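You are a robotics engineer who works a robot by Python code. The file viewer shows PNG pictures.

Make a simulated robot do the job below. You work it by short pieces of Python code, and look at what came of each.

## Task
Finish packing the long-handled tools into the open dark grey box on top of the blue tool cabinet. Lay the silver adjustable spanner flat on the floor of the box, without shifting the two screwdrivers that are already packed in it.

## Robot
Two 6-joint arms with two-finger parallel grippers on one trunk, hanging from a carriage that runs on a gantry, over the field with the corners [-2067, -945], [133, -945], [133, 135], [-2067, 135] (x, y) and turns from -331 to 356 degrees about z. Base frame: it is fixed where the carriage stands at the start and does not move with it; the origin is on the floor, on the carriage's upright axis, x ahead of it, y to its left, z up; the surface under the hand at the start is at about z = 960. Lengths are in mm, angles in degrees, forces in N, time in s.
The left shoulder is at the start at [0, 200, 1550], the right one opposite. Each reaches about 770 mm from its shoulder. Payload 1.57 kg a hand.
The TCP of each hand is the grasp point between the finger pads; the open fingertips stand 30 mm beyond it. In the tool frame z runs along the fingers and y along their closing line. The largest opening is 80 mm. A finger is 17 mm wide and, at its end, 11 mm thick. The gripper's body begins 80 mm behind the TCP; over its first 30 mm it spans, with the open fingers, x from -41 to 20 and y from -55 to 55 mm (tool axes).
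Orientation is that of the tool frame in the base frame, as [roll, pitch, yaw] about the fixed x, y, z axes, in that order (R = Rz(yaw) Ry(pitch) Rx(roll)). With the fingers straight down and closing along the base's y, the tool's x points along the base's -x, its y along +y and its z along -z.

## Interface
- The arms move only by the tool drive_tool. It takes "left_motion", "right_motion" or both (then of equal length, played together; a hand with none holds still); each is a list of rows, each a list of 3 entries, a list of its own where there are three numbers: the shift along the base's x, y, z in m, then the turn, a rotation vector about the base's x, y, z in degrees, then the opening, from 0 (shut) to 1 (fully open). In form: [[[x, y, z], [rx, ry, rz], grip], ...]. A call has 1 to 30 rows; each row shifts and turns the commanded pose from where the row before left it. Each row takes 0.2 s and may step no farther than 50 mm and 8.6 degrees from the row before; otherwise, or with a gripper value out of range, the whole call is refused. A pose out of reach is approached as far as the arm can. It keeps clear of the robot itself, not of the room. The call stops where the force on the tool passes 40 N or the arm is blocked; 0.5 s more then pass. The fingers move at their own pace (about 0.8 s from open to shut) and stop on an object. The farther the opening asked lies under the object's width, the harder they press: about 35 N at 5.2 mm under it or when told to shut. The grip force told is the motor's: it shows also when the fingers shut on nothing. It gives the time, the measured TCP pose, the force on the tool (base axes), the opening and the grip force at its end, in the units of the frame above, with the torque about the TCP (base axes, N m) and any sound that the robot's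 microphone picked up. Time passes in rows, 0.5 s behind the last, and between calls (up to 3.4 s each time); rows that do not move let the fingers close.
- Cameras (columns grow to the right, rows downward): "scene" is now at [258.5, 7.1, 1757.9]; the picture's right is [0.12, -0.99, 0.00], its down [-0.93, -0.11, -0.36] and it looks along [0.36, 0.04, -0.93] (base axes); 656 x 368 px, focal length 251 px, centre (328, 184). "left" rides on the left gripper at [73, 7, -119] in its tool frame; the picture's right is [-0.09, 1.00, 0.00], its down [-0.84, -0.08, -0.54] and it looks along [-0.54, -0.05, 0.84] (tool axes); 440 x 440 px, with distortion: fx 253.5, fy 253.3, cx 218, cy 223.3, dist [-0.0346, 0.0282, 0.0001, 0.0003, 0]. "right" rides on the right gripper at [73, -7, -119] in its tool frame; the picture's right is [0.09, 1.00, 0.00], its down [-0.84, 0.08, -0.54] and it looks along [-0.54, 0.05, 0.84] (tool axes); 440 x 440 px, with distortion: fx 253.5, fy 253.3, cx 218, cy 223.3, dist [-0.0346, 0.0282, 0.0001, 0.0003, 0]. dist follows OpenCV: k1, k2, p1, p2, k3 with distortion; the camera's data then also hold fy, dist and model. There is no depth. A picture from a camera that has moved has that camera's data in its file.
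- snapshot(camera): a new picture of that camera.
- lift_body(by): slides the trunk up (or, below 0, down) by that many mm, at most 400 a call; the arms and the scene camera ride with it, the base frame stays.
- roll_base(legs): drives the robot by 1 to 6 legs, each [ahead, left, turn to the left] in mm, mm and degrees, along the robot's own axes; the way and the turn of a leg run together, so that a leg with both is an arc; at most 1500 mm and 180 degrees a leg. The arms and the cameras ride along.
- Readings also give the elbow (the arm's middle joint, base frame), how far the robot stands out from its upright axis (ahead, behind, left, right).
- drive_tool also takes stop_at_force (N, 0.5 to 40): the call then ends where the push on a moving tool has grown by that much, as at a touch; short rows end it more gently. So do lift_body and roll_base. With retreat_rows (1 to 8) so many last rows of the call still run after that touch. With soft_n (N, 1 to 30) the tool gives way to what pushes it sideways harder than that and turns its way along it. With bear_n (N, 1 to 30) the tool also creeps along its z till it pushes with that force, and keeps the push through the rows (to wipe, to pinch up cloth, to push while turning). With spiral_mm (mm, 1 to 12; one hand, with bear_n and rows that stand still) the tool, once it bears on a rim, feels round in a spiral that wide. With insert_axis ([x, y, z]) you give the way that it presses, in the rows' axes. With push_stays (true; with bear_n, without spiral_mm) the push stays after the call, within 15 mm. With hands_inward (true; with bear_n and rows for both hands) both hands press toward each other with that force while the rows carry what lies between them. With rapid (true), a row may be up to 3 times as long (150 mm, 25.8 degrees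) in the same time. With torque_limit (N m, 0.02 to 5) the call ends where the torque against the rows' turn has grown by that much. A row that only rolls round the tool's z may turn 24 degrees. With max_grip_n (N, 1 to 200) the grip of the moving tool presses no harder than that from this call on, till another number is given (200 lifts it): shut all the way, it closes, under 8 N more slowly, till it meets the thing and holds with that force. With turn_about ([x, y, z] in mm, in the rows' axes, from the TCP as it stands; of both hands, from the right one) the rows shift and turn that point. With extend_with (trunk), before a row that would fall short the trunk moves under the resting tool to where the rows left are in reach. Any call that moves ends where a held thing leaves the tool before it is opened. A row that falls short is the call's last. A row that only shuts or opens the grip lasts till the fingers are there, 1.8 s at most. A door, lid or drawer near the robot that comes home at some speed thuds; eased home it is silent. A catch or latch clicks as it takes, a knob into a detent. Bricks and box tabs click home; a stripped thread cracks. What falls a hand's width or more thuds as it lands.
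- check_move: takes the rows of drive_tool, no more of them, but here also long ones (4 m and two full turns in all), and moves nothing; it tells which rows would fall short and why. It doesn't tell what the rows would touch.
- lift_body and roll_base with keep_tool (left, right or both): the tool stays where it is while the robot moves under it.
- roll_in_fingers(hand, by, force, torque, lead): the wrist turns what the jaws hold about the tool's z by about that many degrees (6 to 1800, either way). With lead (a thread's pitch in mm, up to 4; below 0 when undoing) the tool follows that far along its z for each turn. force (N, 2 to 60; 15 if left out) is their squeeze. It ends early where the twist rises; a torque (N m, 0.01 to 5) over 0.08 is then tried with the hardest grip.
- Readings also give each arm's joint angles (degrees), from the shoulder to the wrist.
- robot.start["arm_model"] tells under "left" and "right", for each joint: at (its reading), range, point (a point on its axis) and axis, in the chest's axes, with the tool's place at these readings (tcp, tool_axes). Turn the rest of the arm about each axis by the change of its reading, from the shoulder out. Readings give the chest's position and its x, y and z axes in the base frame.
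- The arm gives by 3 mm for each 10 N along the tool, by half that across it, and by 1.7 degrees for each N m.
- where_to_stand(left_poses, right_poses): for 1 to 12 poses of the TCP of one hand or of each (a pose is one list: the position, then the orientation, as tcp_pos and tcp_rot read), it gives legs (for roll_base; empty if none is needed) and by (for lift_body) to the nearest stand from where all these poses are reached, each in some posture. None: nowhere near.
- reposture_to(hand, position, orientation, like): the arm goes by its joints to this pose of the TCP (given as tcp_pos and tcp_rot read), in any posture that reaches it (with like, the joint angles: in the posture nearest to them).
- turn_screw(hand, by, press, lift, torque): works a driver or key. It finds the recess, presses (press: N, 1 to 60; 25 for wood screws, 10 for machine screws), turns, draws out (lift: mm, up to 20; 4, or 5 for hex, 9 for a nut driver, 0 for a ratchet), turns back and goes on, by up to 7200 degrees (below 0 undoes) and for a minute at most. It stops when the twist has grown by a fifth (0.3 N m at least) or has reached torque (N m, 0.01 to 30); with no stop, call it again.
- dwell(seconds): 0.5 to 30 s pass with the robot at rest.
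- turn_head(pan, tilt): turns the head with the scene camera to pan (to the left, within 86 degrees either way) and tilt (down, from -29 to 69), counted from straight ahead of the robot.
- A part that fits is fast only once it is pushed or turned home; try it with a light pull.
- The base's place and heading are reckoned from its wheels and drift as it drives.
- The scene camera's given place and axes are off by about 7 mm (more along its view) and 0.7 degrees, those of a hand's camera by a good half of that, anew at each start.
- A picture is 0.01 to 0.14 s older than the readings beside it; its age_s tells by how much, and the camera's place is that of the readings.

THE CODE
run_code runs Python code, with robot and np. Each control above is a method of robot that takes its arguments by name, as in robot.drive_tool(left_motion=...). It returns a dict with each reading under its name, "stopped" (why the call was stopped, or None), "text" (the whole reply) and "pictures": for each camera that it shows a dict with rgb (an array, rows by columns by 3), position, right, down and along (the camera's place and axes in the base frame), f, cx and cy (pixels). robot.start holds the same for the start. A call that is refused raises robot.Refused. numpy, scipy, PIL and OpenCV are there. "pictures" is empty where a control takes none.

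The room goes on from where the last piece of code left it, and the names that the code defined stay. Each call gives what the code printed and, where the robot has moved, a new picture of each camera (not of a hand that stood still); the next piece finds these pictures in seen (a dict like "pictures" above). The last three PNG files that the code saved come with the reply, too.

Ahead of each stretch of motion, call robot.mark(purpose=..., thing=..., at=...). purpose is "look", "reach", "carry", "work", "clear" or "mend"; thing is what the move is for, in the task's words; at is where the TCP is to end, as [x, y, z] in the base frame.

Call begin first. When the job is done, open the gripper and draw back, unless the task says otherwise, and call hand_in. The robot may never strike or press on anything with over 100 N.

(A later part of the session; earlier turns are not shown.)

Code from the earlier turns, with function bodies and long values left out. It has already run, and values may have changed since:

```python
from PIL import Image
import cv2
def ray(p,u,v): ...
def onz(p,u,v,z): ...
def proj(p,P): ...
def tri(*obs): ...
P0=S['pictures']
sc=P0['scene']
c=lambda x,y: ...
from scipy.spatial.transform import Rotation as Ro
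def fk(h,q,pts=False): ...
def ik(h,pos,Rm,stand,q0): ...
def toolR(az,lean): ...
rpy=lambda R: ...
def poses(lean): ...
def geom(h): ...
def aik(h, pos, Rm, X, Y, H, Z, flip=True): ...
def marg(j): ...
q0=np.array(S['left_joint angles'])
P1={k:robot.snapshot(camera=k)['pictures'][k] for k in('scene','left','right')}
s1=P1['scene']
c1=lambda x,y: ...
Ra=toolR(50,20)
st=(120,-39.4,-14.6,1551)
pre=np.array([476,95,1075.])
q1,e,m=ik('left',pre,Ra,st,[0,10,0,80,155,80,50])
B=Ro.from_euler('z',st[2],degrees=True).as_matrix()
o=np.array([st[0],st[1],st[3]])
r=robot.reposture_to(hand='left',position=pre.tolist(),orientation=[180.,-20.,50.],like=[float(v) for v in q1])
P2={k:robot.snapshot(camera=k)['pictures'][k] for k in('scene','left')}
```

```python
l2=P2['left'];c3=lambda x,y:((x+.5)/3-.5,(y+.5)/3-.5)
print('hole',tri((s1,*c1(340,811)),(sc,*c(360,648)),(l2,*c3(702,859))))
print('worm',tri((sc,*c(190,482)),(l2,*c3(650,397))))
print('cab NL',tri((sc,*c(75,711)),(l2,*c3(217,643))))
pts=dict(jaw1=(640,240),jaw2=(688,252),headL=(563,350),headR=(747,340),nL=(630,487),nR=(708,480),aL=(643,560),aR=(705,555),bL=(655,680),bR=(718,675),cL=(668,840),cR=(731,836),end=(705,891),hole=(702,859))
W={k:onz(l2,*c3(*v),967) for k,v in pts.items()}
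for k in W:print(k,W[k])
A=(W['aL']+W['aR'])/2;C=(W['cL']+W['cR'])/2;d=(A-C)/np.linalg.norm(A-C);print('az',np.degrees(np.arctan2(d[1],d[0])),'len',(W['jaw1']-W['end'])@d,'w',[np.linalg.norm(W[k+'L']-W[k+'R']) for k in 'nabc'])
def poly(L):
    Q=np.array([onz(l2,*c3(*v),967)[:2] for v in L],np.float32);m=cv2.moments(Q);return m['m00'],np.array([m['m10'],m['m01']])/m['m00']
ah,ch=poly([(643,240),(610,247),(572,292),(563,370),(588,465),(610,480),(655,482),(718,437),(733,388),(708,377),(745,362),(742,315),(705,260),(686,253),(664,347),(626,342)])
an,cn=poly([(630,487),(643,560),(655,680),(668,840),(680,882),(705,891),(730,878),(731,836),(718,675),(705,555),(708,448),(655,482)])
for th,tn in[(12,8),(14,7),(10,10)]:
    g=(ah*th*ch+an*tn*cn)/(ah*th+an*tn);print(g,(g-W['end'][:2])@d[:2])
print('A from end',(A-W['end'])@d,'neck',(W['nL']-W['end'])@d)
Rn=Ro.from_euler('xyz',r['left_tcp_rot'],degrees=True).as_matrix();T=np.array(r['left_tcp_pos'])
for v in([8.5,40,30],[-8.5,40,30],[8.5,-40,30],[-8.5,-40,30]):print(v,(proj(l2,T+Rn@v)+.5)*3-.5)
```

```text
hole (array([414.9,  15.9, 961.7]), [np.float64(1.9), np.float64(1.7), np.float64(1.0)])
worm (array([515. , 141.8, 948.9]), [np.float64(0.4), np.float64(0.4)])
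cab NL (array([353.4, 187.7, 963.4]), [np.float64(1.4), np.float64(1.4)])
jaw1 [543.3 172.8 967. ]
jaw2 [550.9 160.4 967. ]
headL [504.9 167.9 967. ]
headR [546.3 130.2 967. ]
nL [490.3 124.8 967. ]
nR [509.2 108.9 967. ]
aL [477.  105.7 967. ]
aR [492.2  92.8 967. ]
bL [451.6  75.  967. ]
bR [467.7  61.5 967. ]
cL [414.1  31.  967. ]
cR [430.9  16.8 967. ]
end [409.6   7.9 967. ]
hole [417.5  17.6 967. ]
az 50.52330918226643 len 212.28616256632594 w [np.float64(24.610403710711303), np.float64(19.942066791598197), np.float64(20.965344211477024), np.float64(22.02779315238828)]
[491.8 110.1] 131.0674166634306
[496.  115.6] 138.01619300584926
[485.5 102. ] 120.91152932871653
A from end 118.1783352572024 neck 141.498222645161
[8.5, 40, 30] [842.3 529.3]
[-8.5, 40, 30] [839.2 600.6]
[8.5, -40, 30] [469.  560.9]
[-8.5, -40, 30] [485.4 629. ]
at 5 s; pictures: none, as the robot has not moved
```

```python
def pose(r): return np.array(r['left_tcp_pos']),Ro.from_euler('xyz',r['left_tcp_rot'],degrees=True).as_matrix()
def rows(p0,R0,p1,R1,n,g0,g1,ease=True):
    s=np.linspace(0,1,n+1)
    if ease: s=.5*s+.5*(3*s**2-2*s**3)
    rv=Ro.from_matrix(R1@R0.T).as_rotvec(degrees=True);dp=(np.array(p1)-p0)/1000
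    return [[(dp*(b-a)).tolist(),(rv*(b-a)).tolist(),float(g0+(g1-g0)*b)] for a,b in zip(s[:-1],s[1:])]
Rg=toolR(50.5,20)
G=onz(l2,*c3(673,548),965)+1.0*Rg[:,1]
Tg=G-Rg@[-2,0,27];Tg[2]=1006;print(G,Tg)
robot.mark(purpose='reach',thing='silver adjustable spanner',at=[float(Tg[0]),float(Tg[1]),992])
m=rows(pre,Ra,Tg,Rg,5,1,.55)
print(robot.check_move(left_motion=m)['text'])
r=robot.drive_tool(left_motion=m);print(r['text'])
l3=robot.snapshot(camera='left')['pictures']['left']
Image.fromarray(l3['rgb']).resize((1320,1320),Image.BICUBIC).save('a.png')
```

```text
[487.2 100.9 965. ] [ 482.5   95.3 1006. ]
every row is in reach
time_s: 6.7
left_tcp_pos: [483.0, 94.0, 1005.6]
left_tcp_rot: [-179.7, -20.1, 50.4]
left_force: [-0.1, 0.6, -0.6]
left_moment: [0.03, 0.01, 0.03]
left_width: 44.5
left_grasp_force: 0.0
left_joint angles: [-9.7, 3.9, 0.0, 86.2, 160.5, 85.2, 75.6]
left_elbow: [219.4, 129.8, 1252.3]
right_tcp_pos: [571.3, -364.5, 1200.6]
right_tcp_rot: [179.9, 57.5, 165.4]
right_force: [0.3, 0.1, -0.6]
right_moment: [0.0, 0.01, 0.01]
right_width: 80.1
right_grasp_force: 0.1
right_joint angles: [0.0, 12.8, 0.0, 99.6, 0.0, -55.0, 0.0]
right_elbow: [162.0, -258.8, 1261.9]
left joints allow a turn about the tool's z of: [240.0, -90.0]
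trunk travel left (down, up): [-550.0, 86.0]
robot x, y, heading: [119.2, -40.5, -14.4]
stands out: [550.0, 94.0, 272.0, 263.0]
chest position: [120.6, -39.5, 1551.0]
chest axes: [[0.9672, -0.2539, 0.0], [0.2539, 0.9672, 0.0], [0.0, 0.0, 1.0]]
head pan, tilt: [6.9, 68.8]
at 7 s; pictures: scene, left, a.png
```

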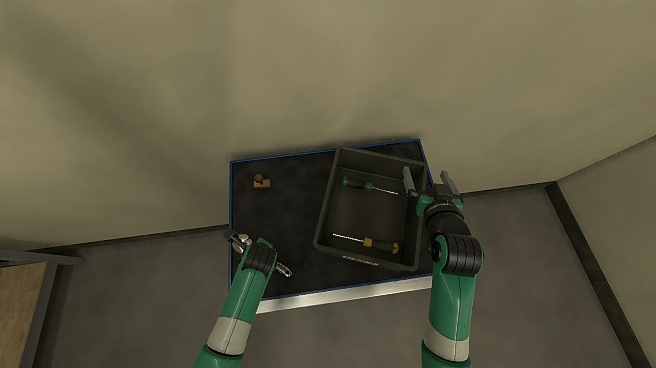

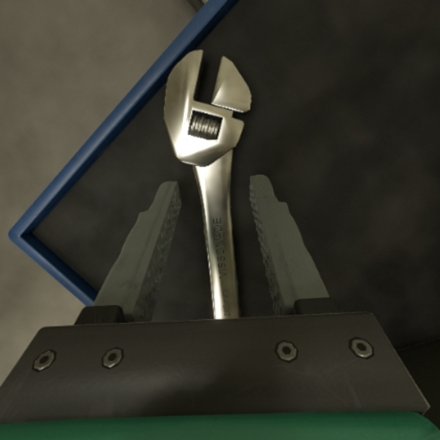

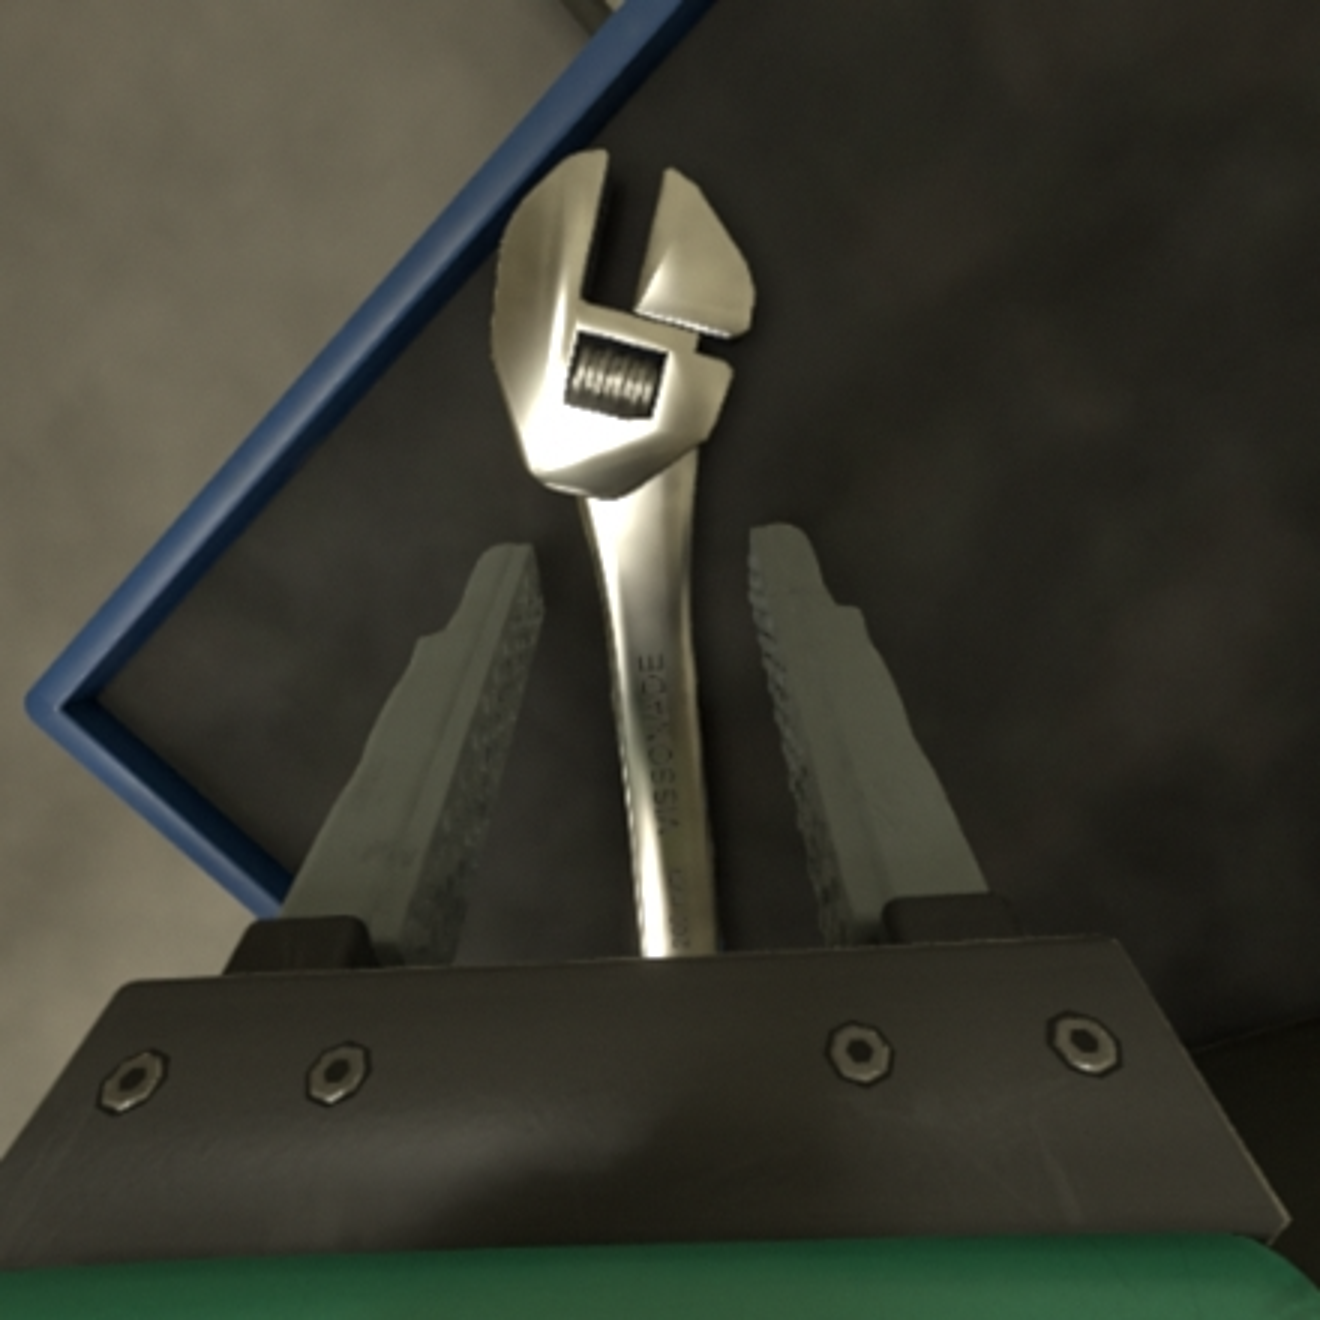

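```python
m=[[[0,0,-.004],[0,0,0],.55]]*3+[[[0,0,-.0015],[0,0,0],.55]]*6
r=robot.drive_tool(left_motion=m,stop_at_force=3.5);print(r['text'])
l4=robot.snapshot(camera='left')['pictures']['left']
Image.fromarray(l4['rgb']).resize((1320,1320),Image.BICUBIC).save('a.png')
```

```text
time_s: 8.6
left_tcp_pos: [484.1, 94.7, 991.1]
left_tcp_rot: [-179.8, -20.1, 50.4]
left_force: [-0.2, 0.6, 0.5]
left_moment: [-0.02, -0.02, -0.01]
left_width: 44.5
left_grasp_force: 0.1
left_joint angles: [-9.4, 4.5, 0.0, 81.8, 160.4, 81.4, 76.7]
left_elbow: [224.0, 131.0, 1250.2]
right_tcp_pos: [571.3, -364.5, 1200.5]
right_tcp_rot: [179.9, 57.5, 165.4]
right_force: [0.1, -0.6, 0.1]
right_moment: [-0.01, 0.03, -0.02]
right_width: 80.1
right_grasp_force: 0.1
right_joint angles: [0.0, 12.9, 0.0, 99.6, 0.0, -55.0, 0.0]
right_elbow: [164.4, -255.7, 1261.9]
left joints allow a turn about the tool's z of: [240.0, -90.0]
trunk travel left (down, up): [-550.0, 86.0]
robot x, y, heading: [122.5, -39.1, -14.8]
stands out: [550.0, 94.0, 272.0, 263.0]
chest position: [120.6, -39.5, 1550.9]
chest axes: [[0.9672, -0.2539, 0.0], [0.2539, 0.9672, 0.0], [0.0, 0.0, 1.0]]
head pan, tilt: [6.9, 68.8]
stopped in row 7 (left hand): the force on the tool changed by as much as was asked; the commanded pose now lies on the row's line, as far along as the tool got
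at 9 s; pictures: scene, left, a.png
```

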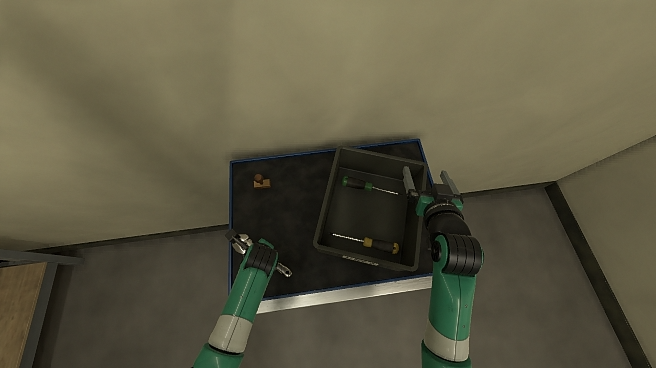

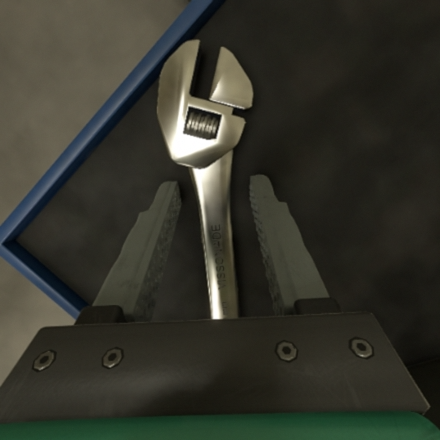

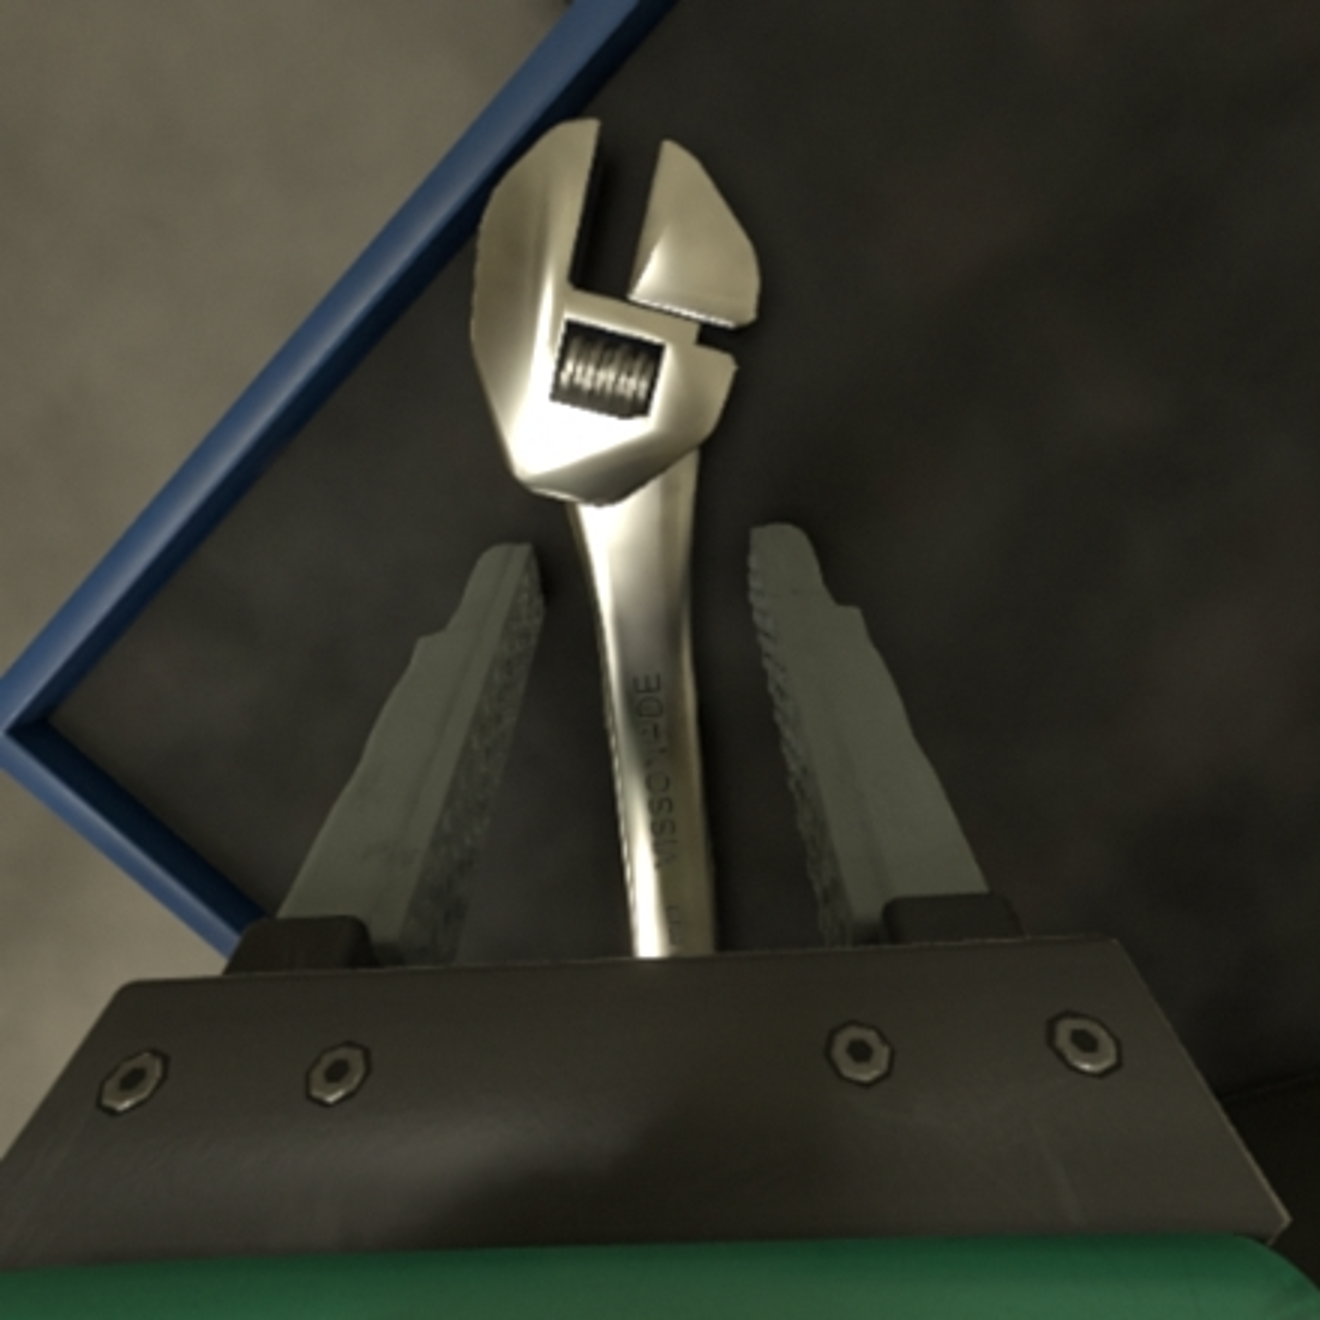

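```python
dd=np.array([np.cos(np.radians(50.5)),np.sin(np.radians(50.5)),0])
sh=(-9*dd+[0,0,.4])/1000
robot.mark(purpose='reach',thing='silver adjustable spanner',at=[478,88,991.5])
m=[[(sh*.6).tolist(),[0,0,0],.48],[(sh*.4).tolist(),[0,0,0],.38],[[0,0,0],[0,0,0],0.]]
r=robot.drive_tool(left_motion=m);print(r['text'])
l5=robot.snapshot(camera='left')['pictures']['left'];Tgr,Rgr=pose(r)
Image.fromarray(l5['rgb']).resize((1320,1320),Image.BICUBIC).save('a.png')
```

```text
time_s: 10.0
left_tcp_pos: [476.2, 88.9, 991.6]
left_tcp_rot: [-179.8, -20.1, 50.4]
left_force: [0.2, -0.1, -0.4]
left_moment: [0.02, 0.05, 0.03]
left_width: 22.5
left_grasp_force: 34.8
left_joint angles: [-11.2, 3.6, 0.0, 82.9, 160.3, 82.2, 78.3]
left_elbow: [216.9, 131.6, 1248.6]
right_tcp_pos: [571.3, -364.5, 1200.6]
right_tcp_rot: [179.9, 57.5, 165.4]
right_force: [0.0, 0.6, 0.0]
right_moment: [-0.01, -0.01, -0.01]
right_width: 80.1
right_grasp_force: 0.0
right_joint angles: [0.0, 12.9, 0.0, 99.6, 0.0, -55.0, 0.0]
right_elbow: [167.0, -258.1, 1262.7]
left joints allow a turn about the tool's z of: [250.0, -90.0]
trunk travel left (down, up): [-550.0, 86.0]
robot x, y, heading: [122.5, -39.1, -14.8]
stands out: [550.0, 94.0, 274.0, 263.0]
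chest position: [120.6, -39.5, 1551.0]
chest axes: [[0.9672, -0.2539, 0.0], [0.2539, 0.9672, 0.0], [0.0, 0.0, 1.0]]
head pan, tilt: [6.9, 68.8]
at 10 s; pictures: scene, left, a.png
```

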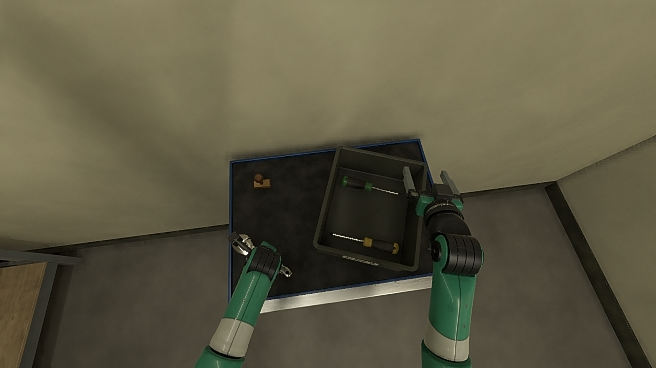

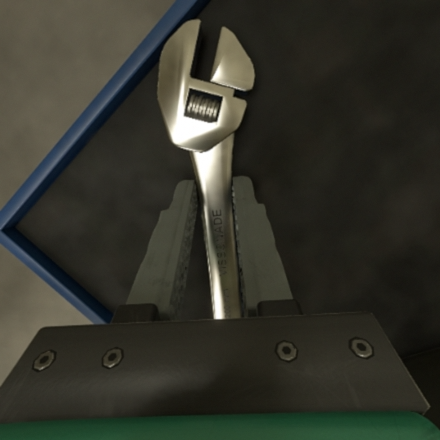

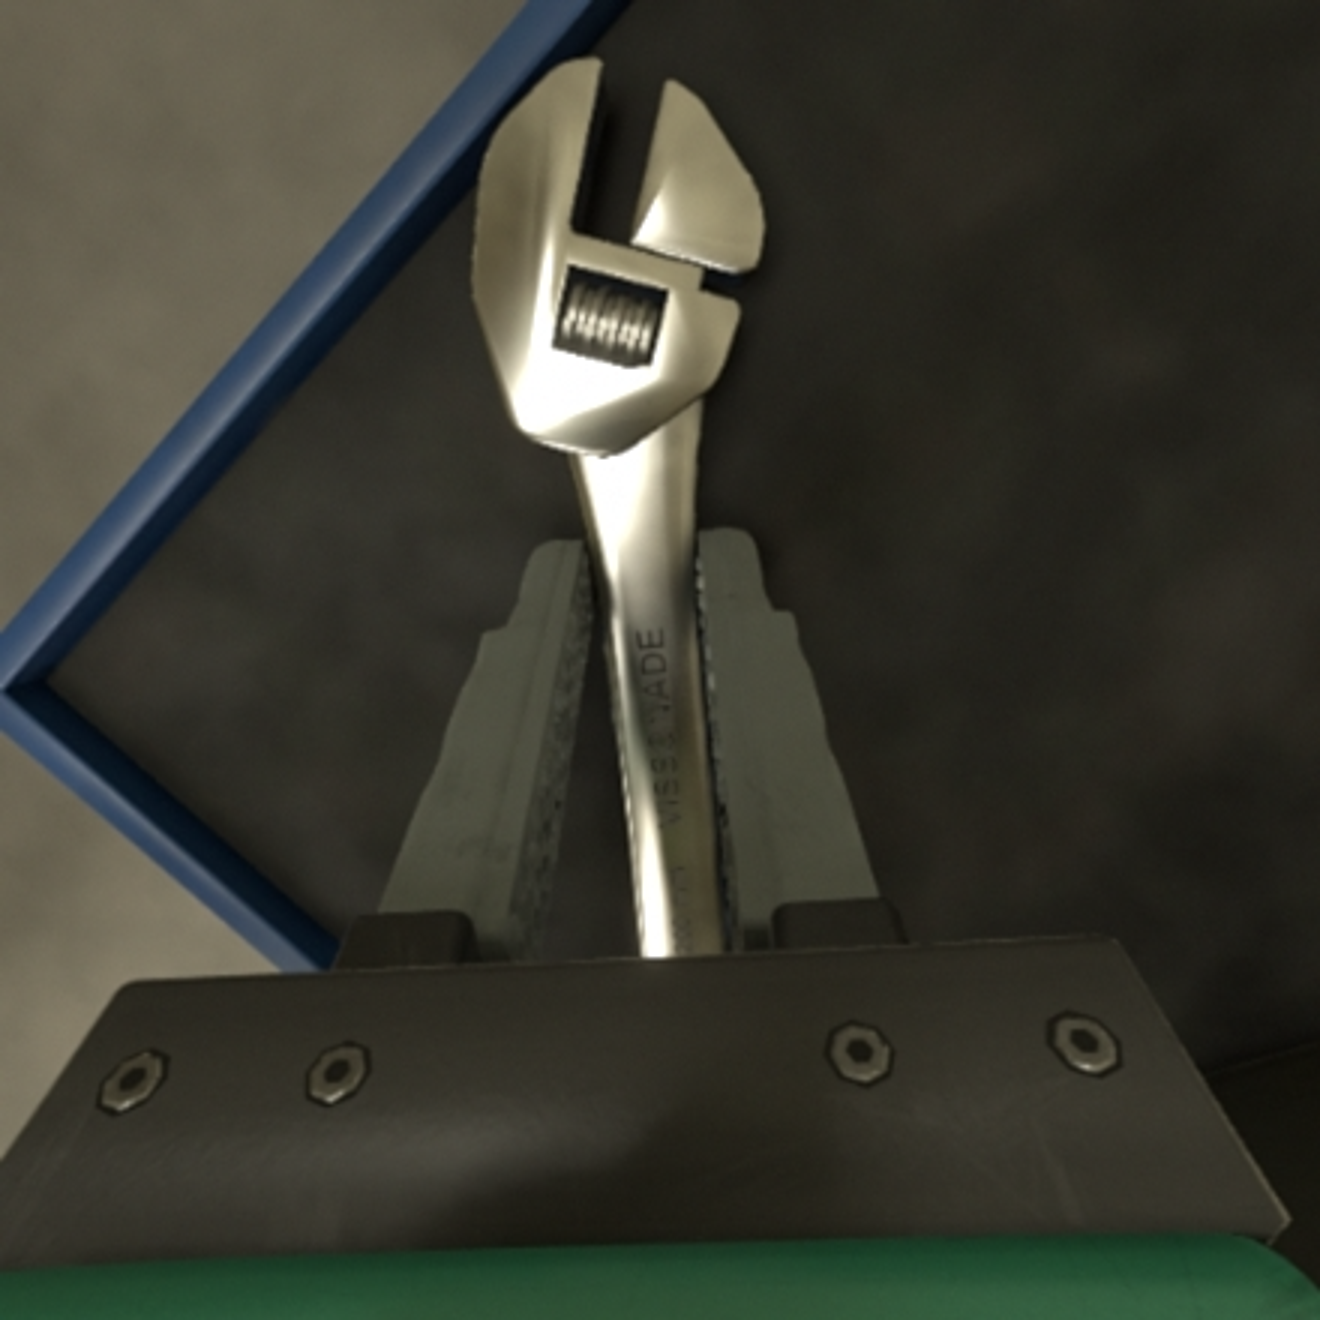

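```python
robot.mark(purpose='carry',thing='silver adjustable spanner',at=[560,-254,996])
m=[[[0,0,z/1000],[0,0,0],0.] for z in(4,9,12)]
r=robot.drive_tool(left_motion=m);print(r['text'])
l6=robot.snapshot(camera='left')['pictures']['left']
Image.fromarray(l6['rgb']).resize((1320,1320),Image.BICUBIC).save('a.png')
```

```text
time_s: 11.1
left_tcp_pos: [476.7, 87.9, 1016.1]
left_tcp_rot: [-179.8, -19.9, 50.5]
left_force: [0.2, -0.5, -3.1]
left_moment: [-0.03, 0.04, 0.0]
left_width: 22.5
left_grasp_force: 35.3
left_joint angles: [-11.1, 2.9, 0.0, 89.8, 160.5, 88.0, 76.1]
left_elbow: [214.4, 133.2, 1251.2]
right_tcp_pos: [571.2, -364.5, 1200.6]
right_tcp_rot: [179.9, 57.5, 165.4]
right_force: [0.2, -0.5, -0.5]
right_moment: [-0.02, 0.01, 0.02]
right_width: 80.1
right_grasp_force: 0.0
right_joint angles: [0.0, 12.9, 0.0, 99.6, 0.0, -55.0, 0.0]
right_elbow: [167.0, -258.1, 1262.7]
left joints allow a turn about the tool's z of: [240.0, -90.0]
trunk travel left (down, up): [-550.0, 86.0]
robot x, y, heading: [122.5, -39.1, -14.8]
stands out: [550.0, 94.0, 274.0, 263.0]
chest position: [120.5, -39.5, 1551.0]
chest axes: [[0.9672, -0.2539, -0.0001], [0.2539, 0.9672, -0.0001], [0.0001, 0.0, 1.0]]
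head pan, tilt: [6.9, 68.8]
at 11 s; pictures: scene, left, a.png
```

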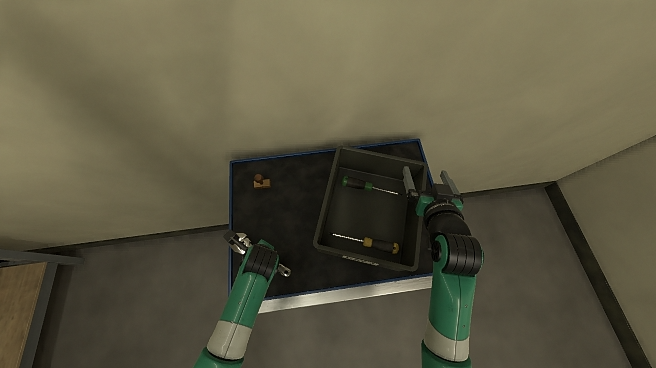

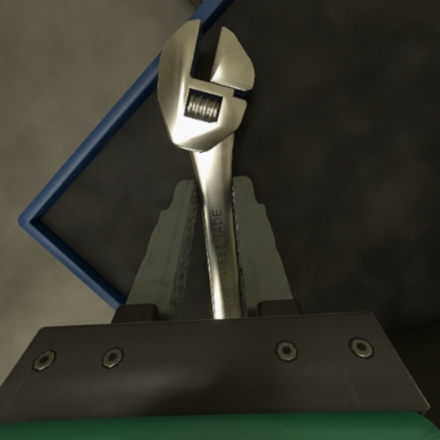

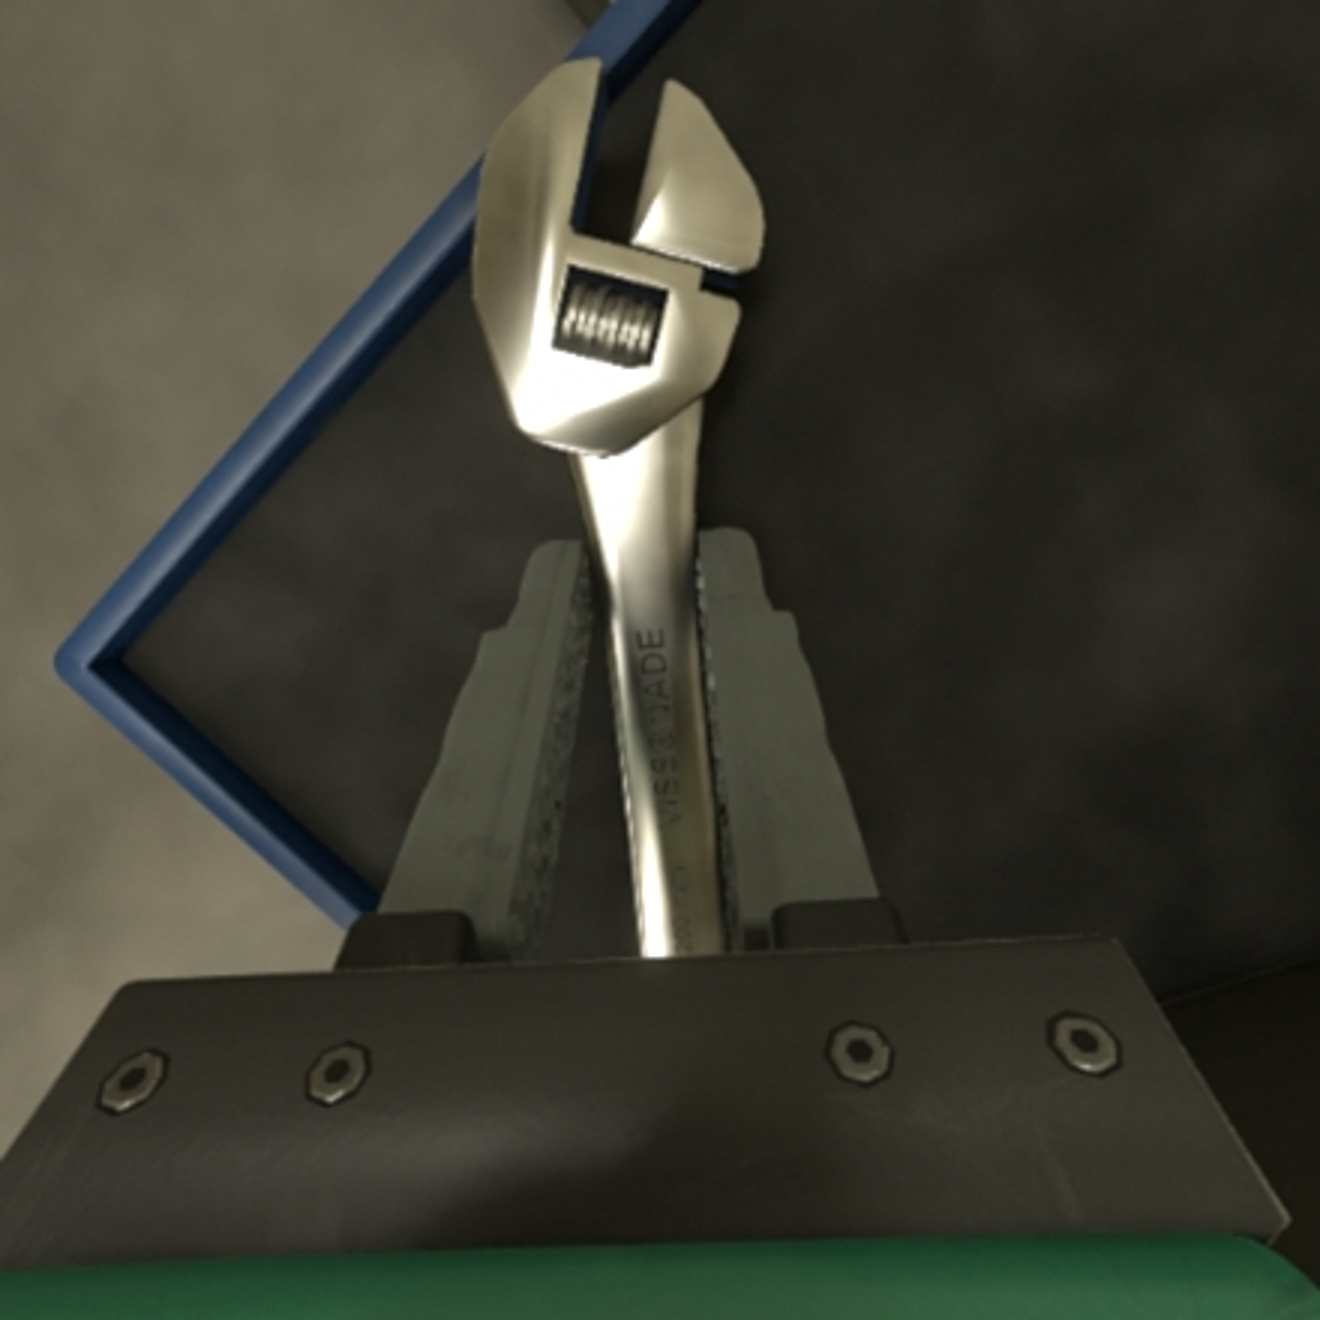

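```python
Rp=toolR(69,20)
cur,_=pose(r)
top=np.array([559,150,1152.])
for z in(1152,1070,995):print(ik('left',[559,150,z],Rp,(120.5,-39.5,-14.7,1551),[0,20,0,80,158,90,80]))
m=rows(cur,Rg,top,Rp,8,0,0)
t=robot.check_move(left_motion=m)['text'];print(t)
if 'every row' in t:
    r=robot.drive_tool(left_motion=m);print(r['text'])
    l7=robot.snapshot(camera='left')['pictures']['left']
    Image.fromarray(l7['rgb']).resize((1320,1320),Image.BICUBIC).save('a.png')
```

```text
(array([  2.9,  22.1,   0. ,  95.9, 158.5, 113.1,  71.5]), np.float64(1.6920732888123533e-13), np.float64(1.932180208807651))
(array([  2.9,  19.1,   0. ,  80.4, 160.2,  95.8,  78.2]), np.float64(1.3401162537999645e-13), np.float64(3.8320910665541703))
(array([  2.9,  21.7,   0. ,  57.9, 159.7,  77.1,  85. ]), np.float64(1.985936412116027e-13), np.float64(4.2643478241909065))
every row is in reach
time_s: 13.2
left_tcp_pos: [560.0, 149.4, 1153.0]
left_tcp_rot: [179.7, -19.9, 69.1]
left_force: [-0.1, 0.5, -2.8]
left_moment: [-0.06, 0.01, 0.0]
left_width: 22.5
left_grasp_force: 35.1
left_joint angles: [3.1, 22.2, 0.0, 96.1, 158.5, 113.3, 71.3]
left_elbow: [313.8, 121.5, 1283.7]
right_tcp_pos: [571.0, -364.5, 1200.4]
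right_tcp_rot: [179.9, 57.5, 165.4]
right_force: [-0.1, 0.7, 0.2]
right_moment: [0.03, 0.0, 0.0]
right_width: 80.1
right_grasp_force: 0.0
right_joint angles: [0.0, 12.8, 0.0, 99.6, 0.0, -55.0, 0.0]
right_elbow: [162.9, -257.2, 1262.1]
left joints allow a turn about the tool's z of: [240.0, -100.0]
trunk travel left (down, up): [-550.0, 86.0]
robot x, y, heading: [122.4, -39.1, -14.8]
stands out: [549.0, 94.0, 340.0, 263.0]
chest position: [120.4, -39.5, 1551.0]
chest axes: [[0.9672, -0.2539, -0.0002], [0.2539, 0.9672, -0.0001], [0.0002, 0.0, 1.0]]
head pan, tilt: [6.9, 68.8]
at 13 s; pictures: scene, left, a.png
```

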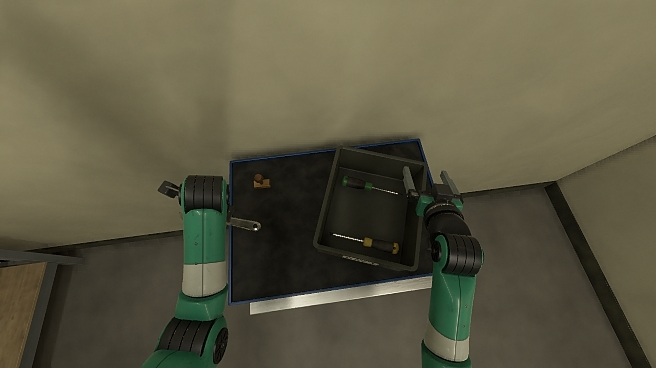

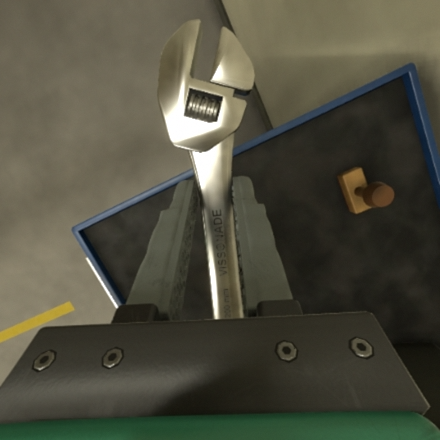

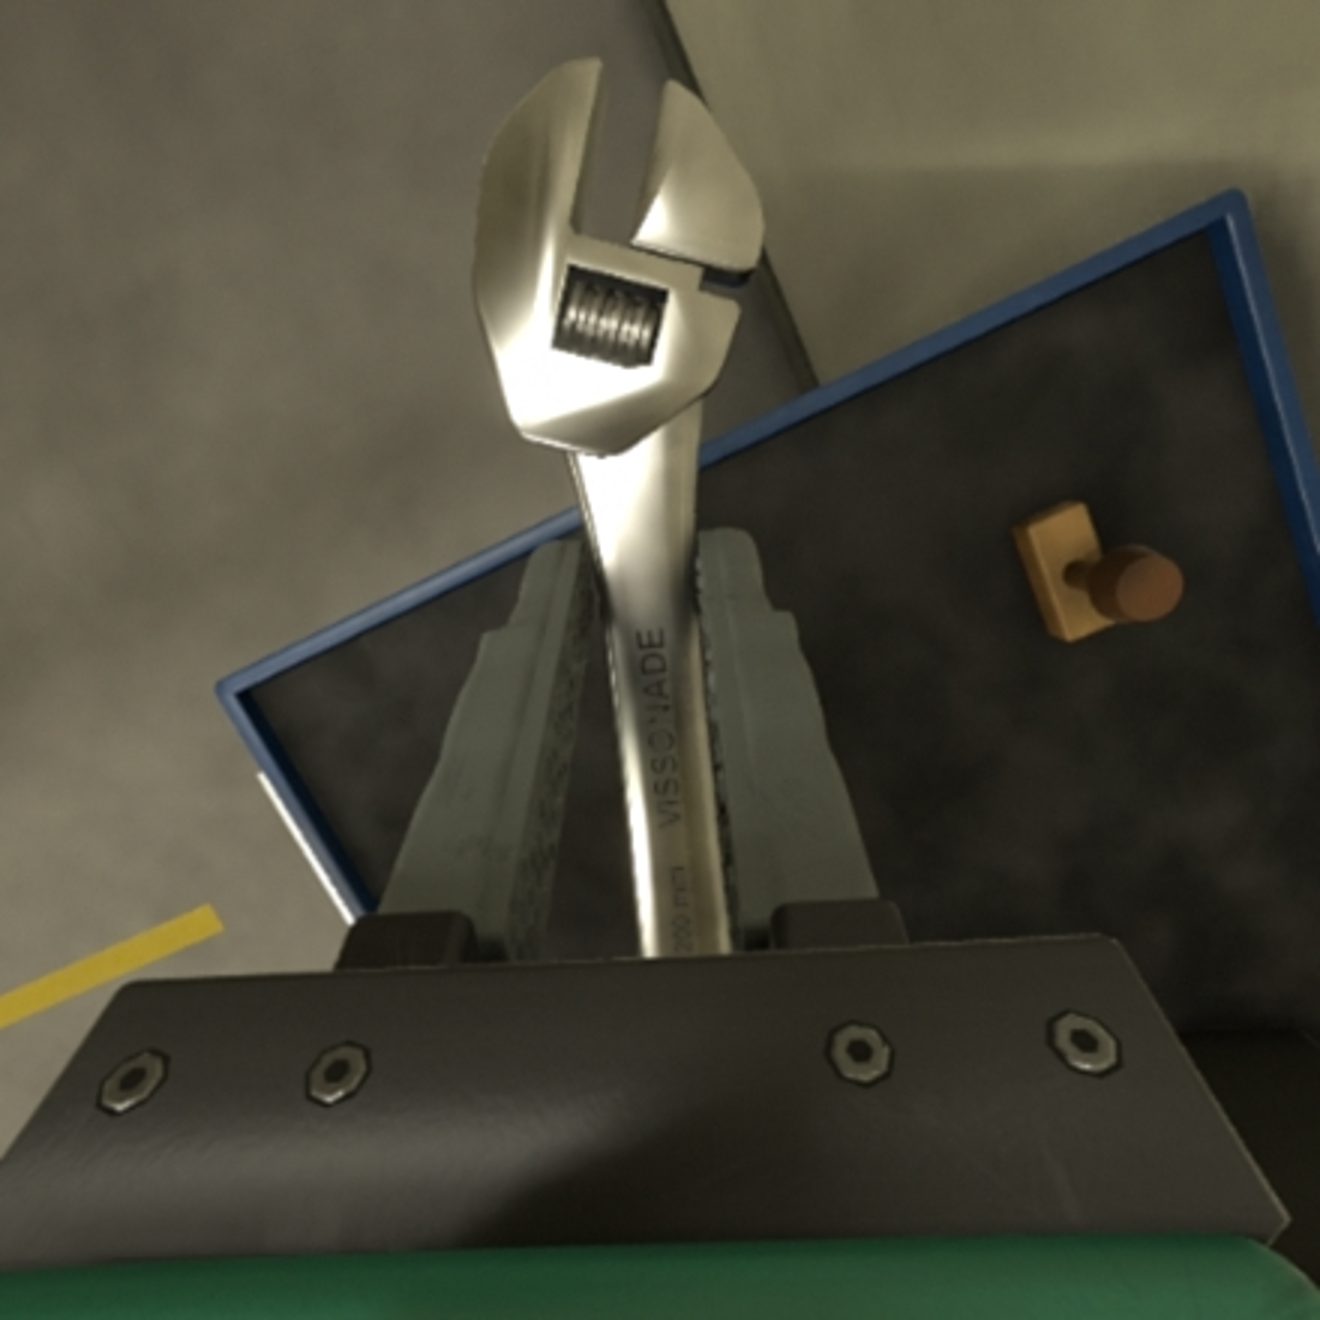

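```python
r=robot.roll_base(legs=[[102,-389,0]]);print(r['text'])
P8={k:robot.snapshot(camera=k)['pictures'][k] for k in('scene','left')}
gam=lambda a:(255*(a/255.)**.65).astype(np.uint8)
Image.fromarray(gam(P8['left']['rgb'])).resize((1320,1320),Image.BICUBIC).save('a.png')
Image.fromarray(gam(P8['scene']['rgb'])).crop((120,120,340,320)).resize((1100,1000),Image.BICUBIC).save('b.png')
```

```text
time_s: 15.8
left_tcp_pos: [561.5, -247.7, 1153.1]
left_tcp_rot: [179.7, -19.9, 69.1]
left_force: [0.2, 1.0, -2.0]
left_moment: [-0.04, 0.02, 0.02]
left_width: 22.5
left_grasp_force: 34.6
left_joint angles: [3.0, 22.2, 0.0, 96.2, 158.5, 113.4, 71.3]
left_elbow: [313.5, -275.3, 1282.6]
right_tcp_pos: [575.2, -760.8, 1199.8]
right_tcp_rot: [179.9, 57.5, 165.4]
right_force: [-0.5, -0.6, -0.6]
right_moment: [-0.03, 0.0, -0.01]
right_width: 80.1
right_grasp_force: 0.1
right_joint angles: [0.0, 12.9, 0.0, 99.6, 0.0, -55.0, 0.0]
right_elbow: [171.8, -654.6, 1264.0]
trunk travel left (down, up): [-550.0, 86.0]
robot x, y, heading: [123.9, -435.6, -14.3]
stands out: [549.0, 94.0, 340.0, 263.0]
chest position: [122.4, -436.1, 1550.8]
chest axes: [[0.9672, -0.2539, -0.0001], [0.2539, 0.9672, 0.0], [0.0001, 0.0, 1.0]]
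head pan, tilt: [6.9, 68.8]
at 16 s; pictures: scene, right, left, a.png, b.png
```

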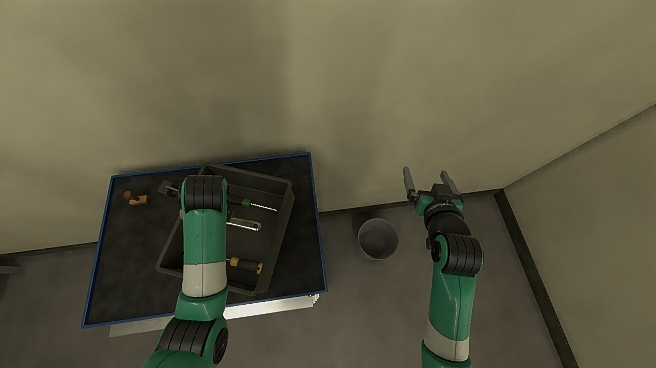

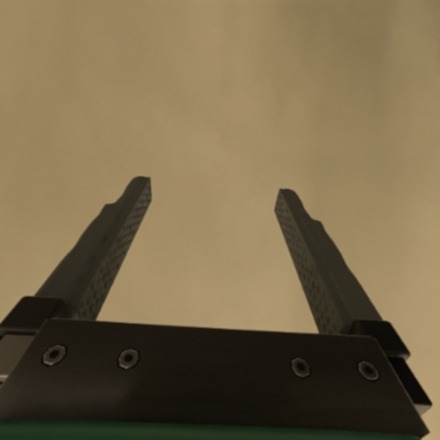

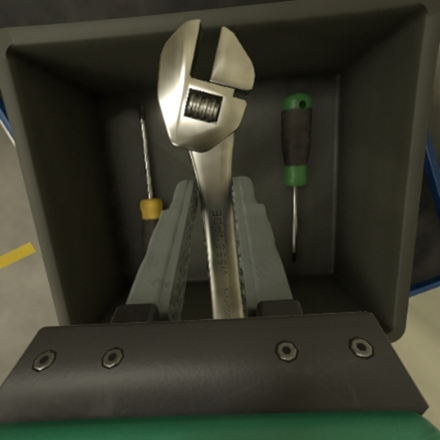

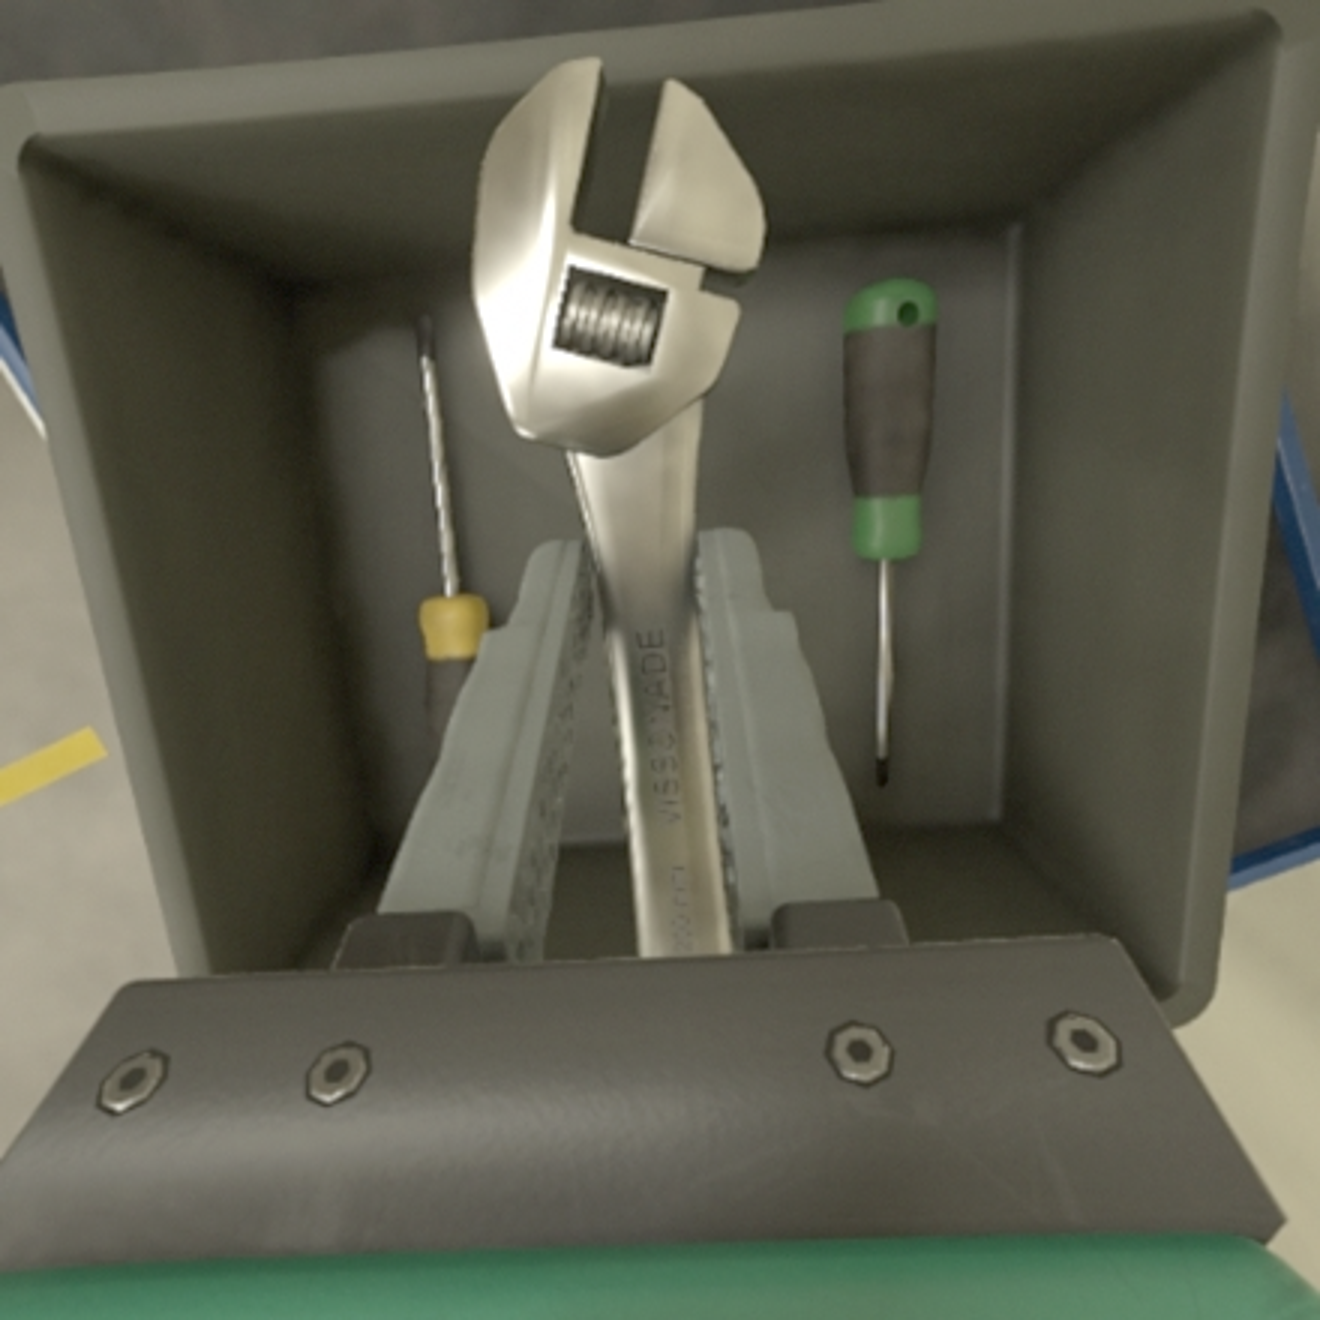

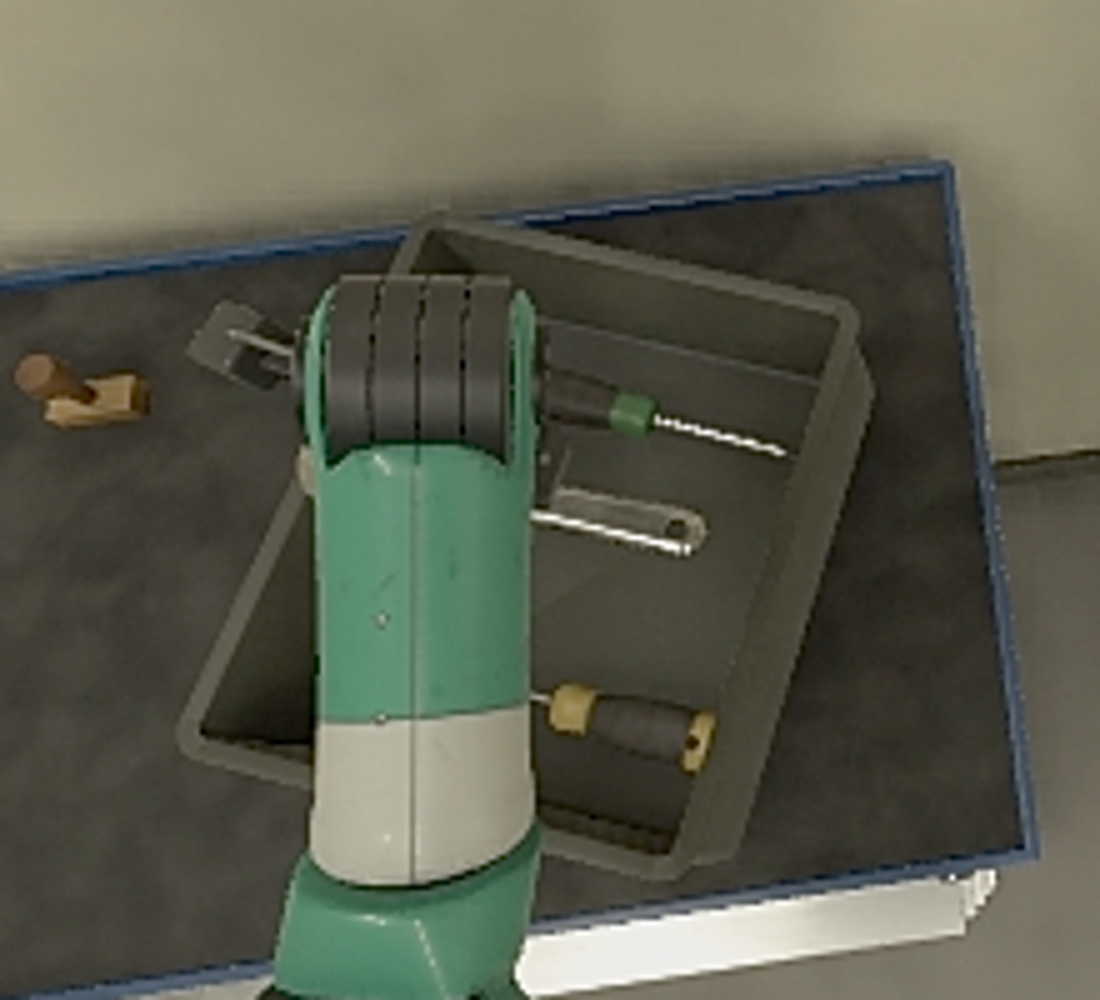

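```python
l8=P8['left'];s8=P8['scene'];T8,R8=pose(r)
ua=np.array([np.cos(np.radians(69)),np.sin(np.radians(69)),0]);ub=np.array([ua[1],-ua[0],0])
ab=lambda P:np.array([(P-T8)@ua,(P-T8)@ub,P[2]])
c8=lambda x,y:(120+(x+.5)/5-.5,120+(y+.5)/5-.5)
for n,xy,z in [('rim NL',(20,137),1090),('rim FL',(1283,8),1090),('rim Lmid',(700,75),1090),('rim FR',(1180,1000),1090),('fl FL',(1020,222),966),('fl NL',(292,292),966),('fl FR',(1000,822),966),('fl Rmid',(590,843),966),('gcol',(886,527),982),('ycol',(453,626),982),('gtip',(882,785),969),('ytip',(425,317),969),('jaw',(595,58),1132)]:print(n,ab(onz(l8,*c3(*xy),z)))
for n,xy,z in [('s rim FL',(430,229),1086),('s rim FR',(840,314),1086),('s rim NR',(673,858),1086),('s rim NL',(197,735),1086),('s tail',(707,535),1127)]:print(n,ab(onz(s8,*c8(*xy),z)))
for a,b in[((20,137),(197,735)),((1283,8),(430,229)),((1180,1000),(840,314))]:
    X_,e=tri((l8,*c3(*a)),(s8,*c8(*b)));print(ab(X_),e)
```

```text
rim NL [ 125.4 -142.7 1090. ]
rim FL [ 121.2  149.6 1090. ]
rim Lmid [ 123.3   20.7 1090. ]
rim FR [-131.3  146.2 1090. ]
fl FL [120.2 148.  966. ]
fl NL [ 122.1 -140.5  966. ]
fl FR [-129.4  143.6  966. ]
fl Rmid [-125.8  -45.2  966. ]
gcol [  9.  90. 982.]
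ycol [-16.5 -89.4 982. ]
gtip [-105.9   89.5  969. ]
ytip [106.8 -87.  969. ]
jaw [ 108.1   -1.  1132. ]
s rim FL [ 127.2  143.5 1086. ]
s rim FR [-124.3  147.1 1086. ]
s rim NR [-126.5 -148.5 1086. ]
s rim NL [ 128.7 -149.2 1086. ]
s tail [-103.7    2.  1127. ]
[ 130.3 -149.4 1081.7] [np.float64(0.9), np.float64(0.9)]
[ 111.8  135.2 1110.4] [np.float64(0.0), np.float64(0.0)]
[-127.   143.1 1095.5] [np.float64(0.6), np.float64(0.6)]
at 16 s; pictures: none, as the robot has not moved
```

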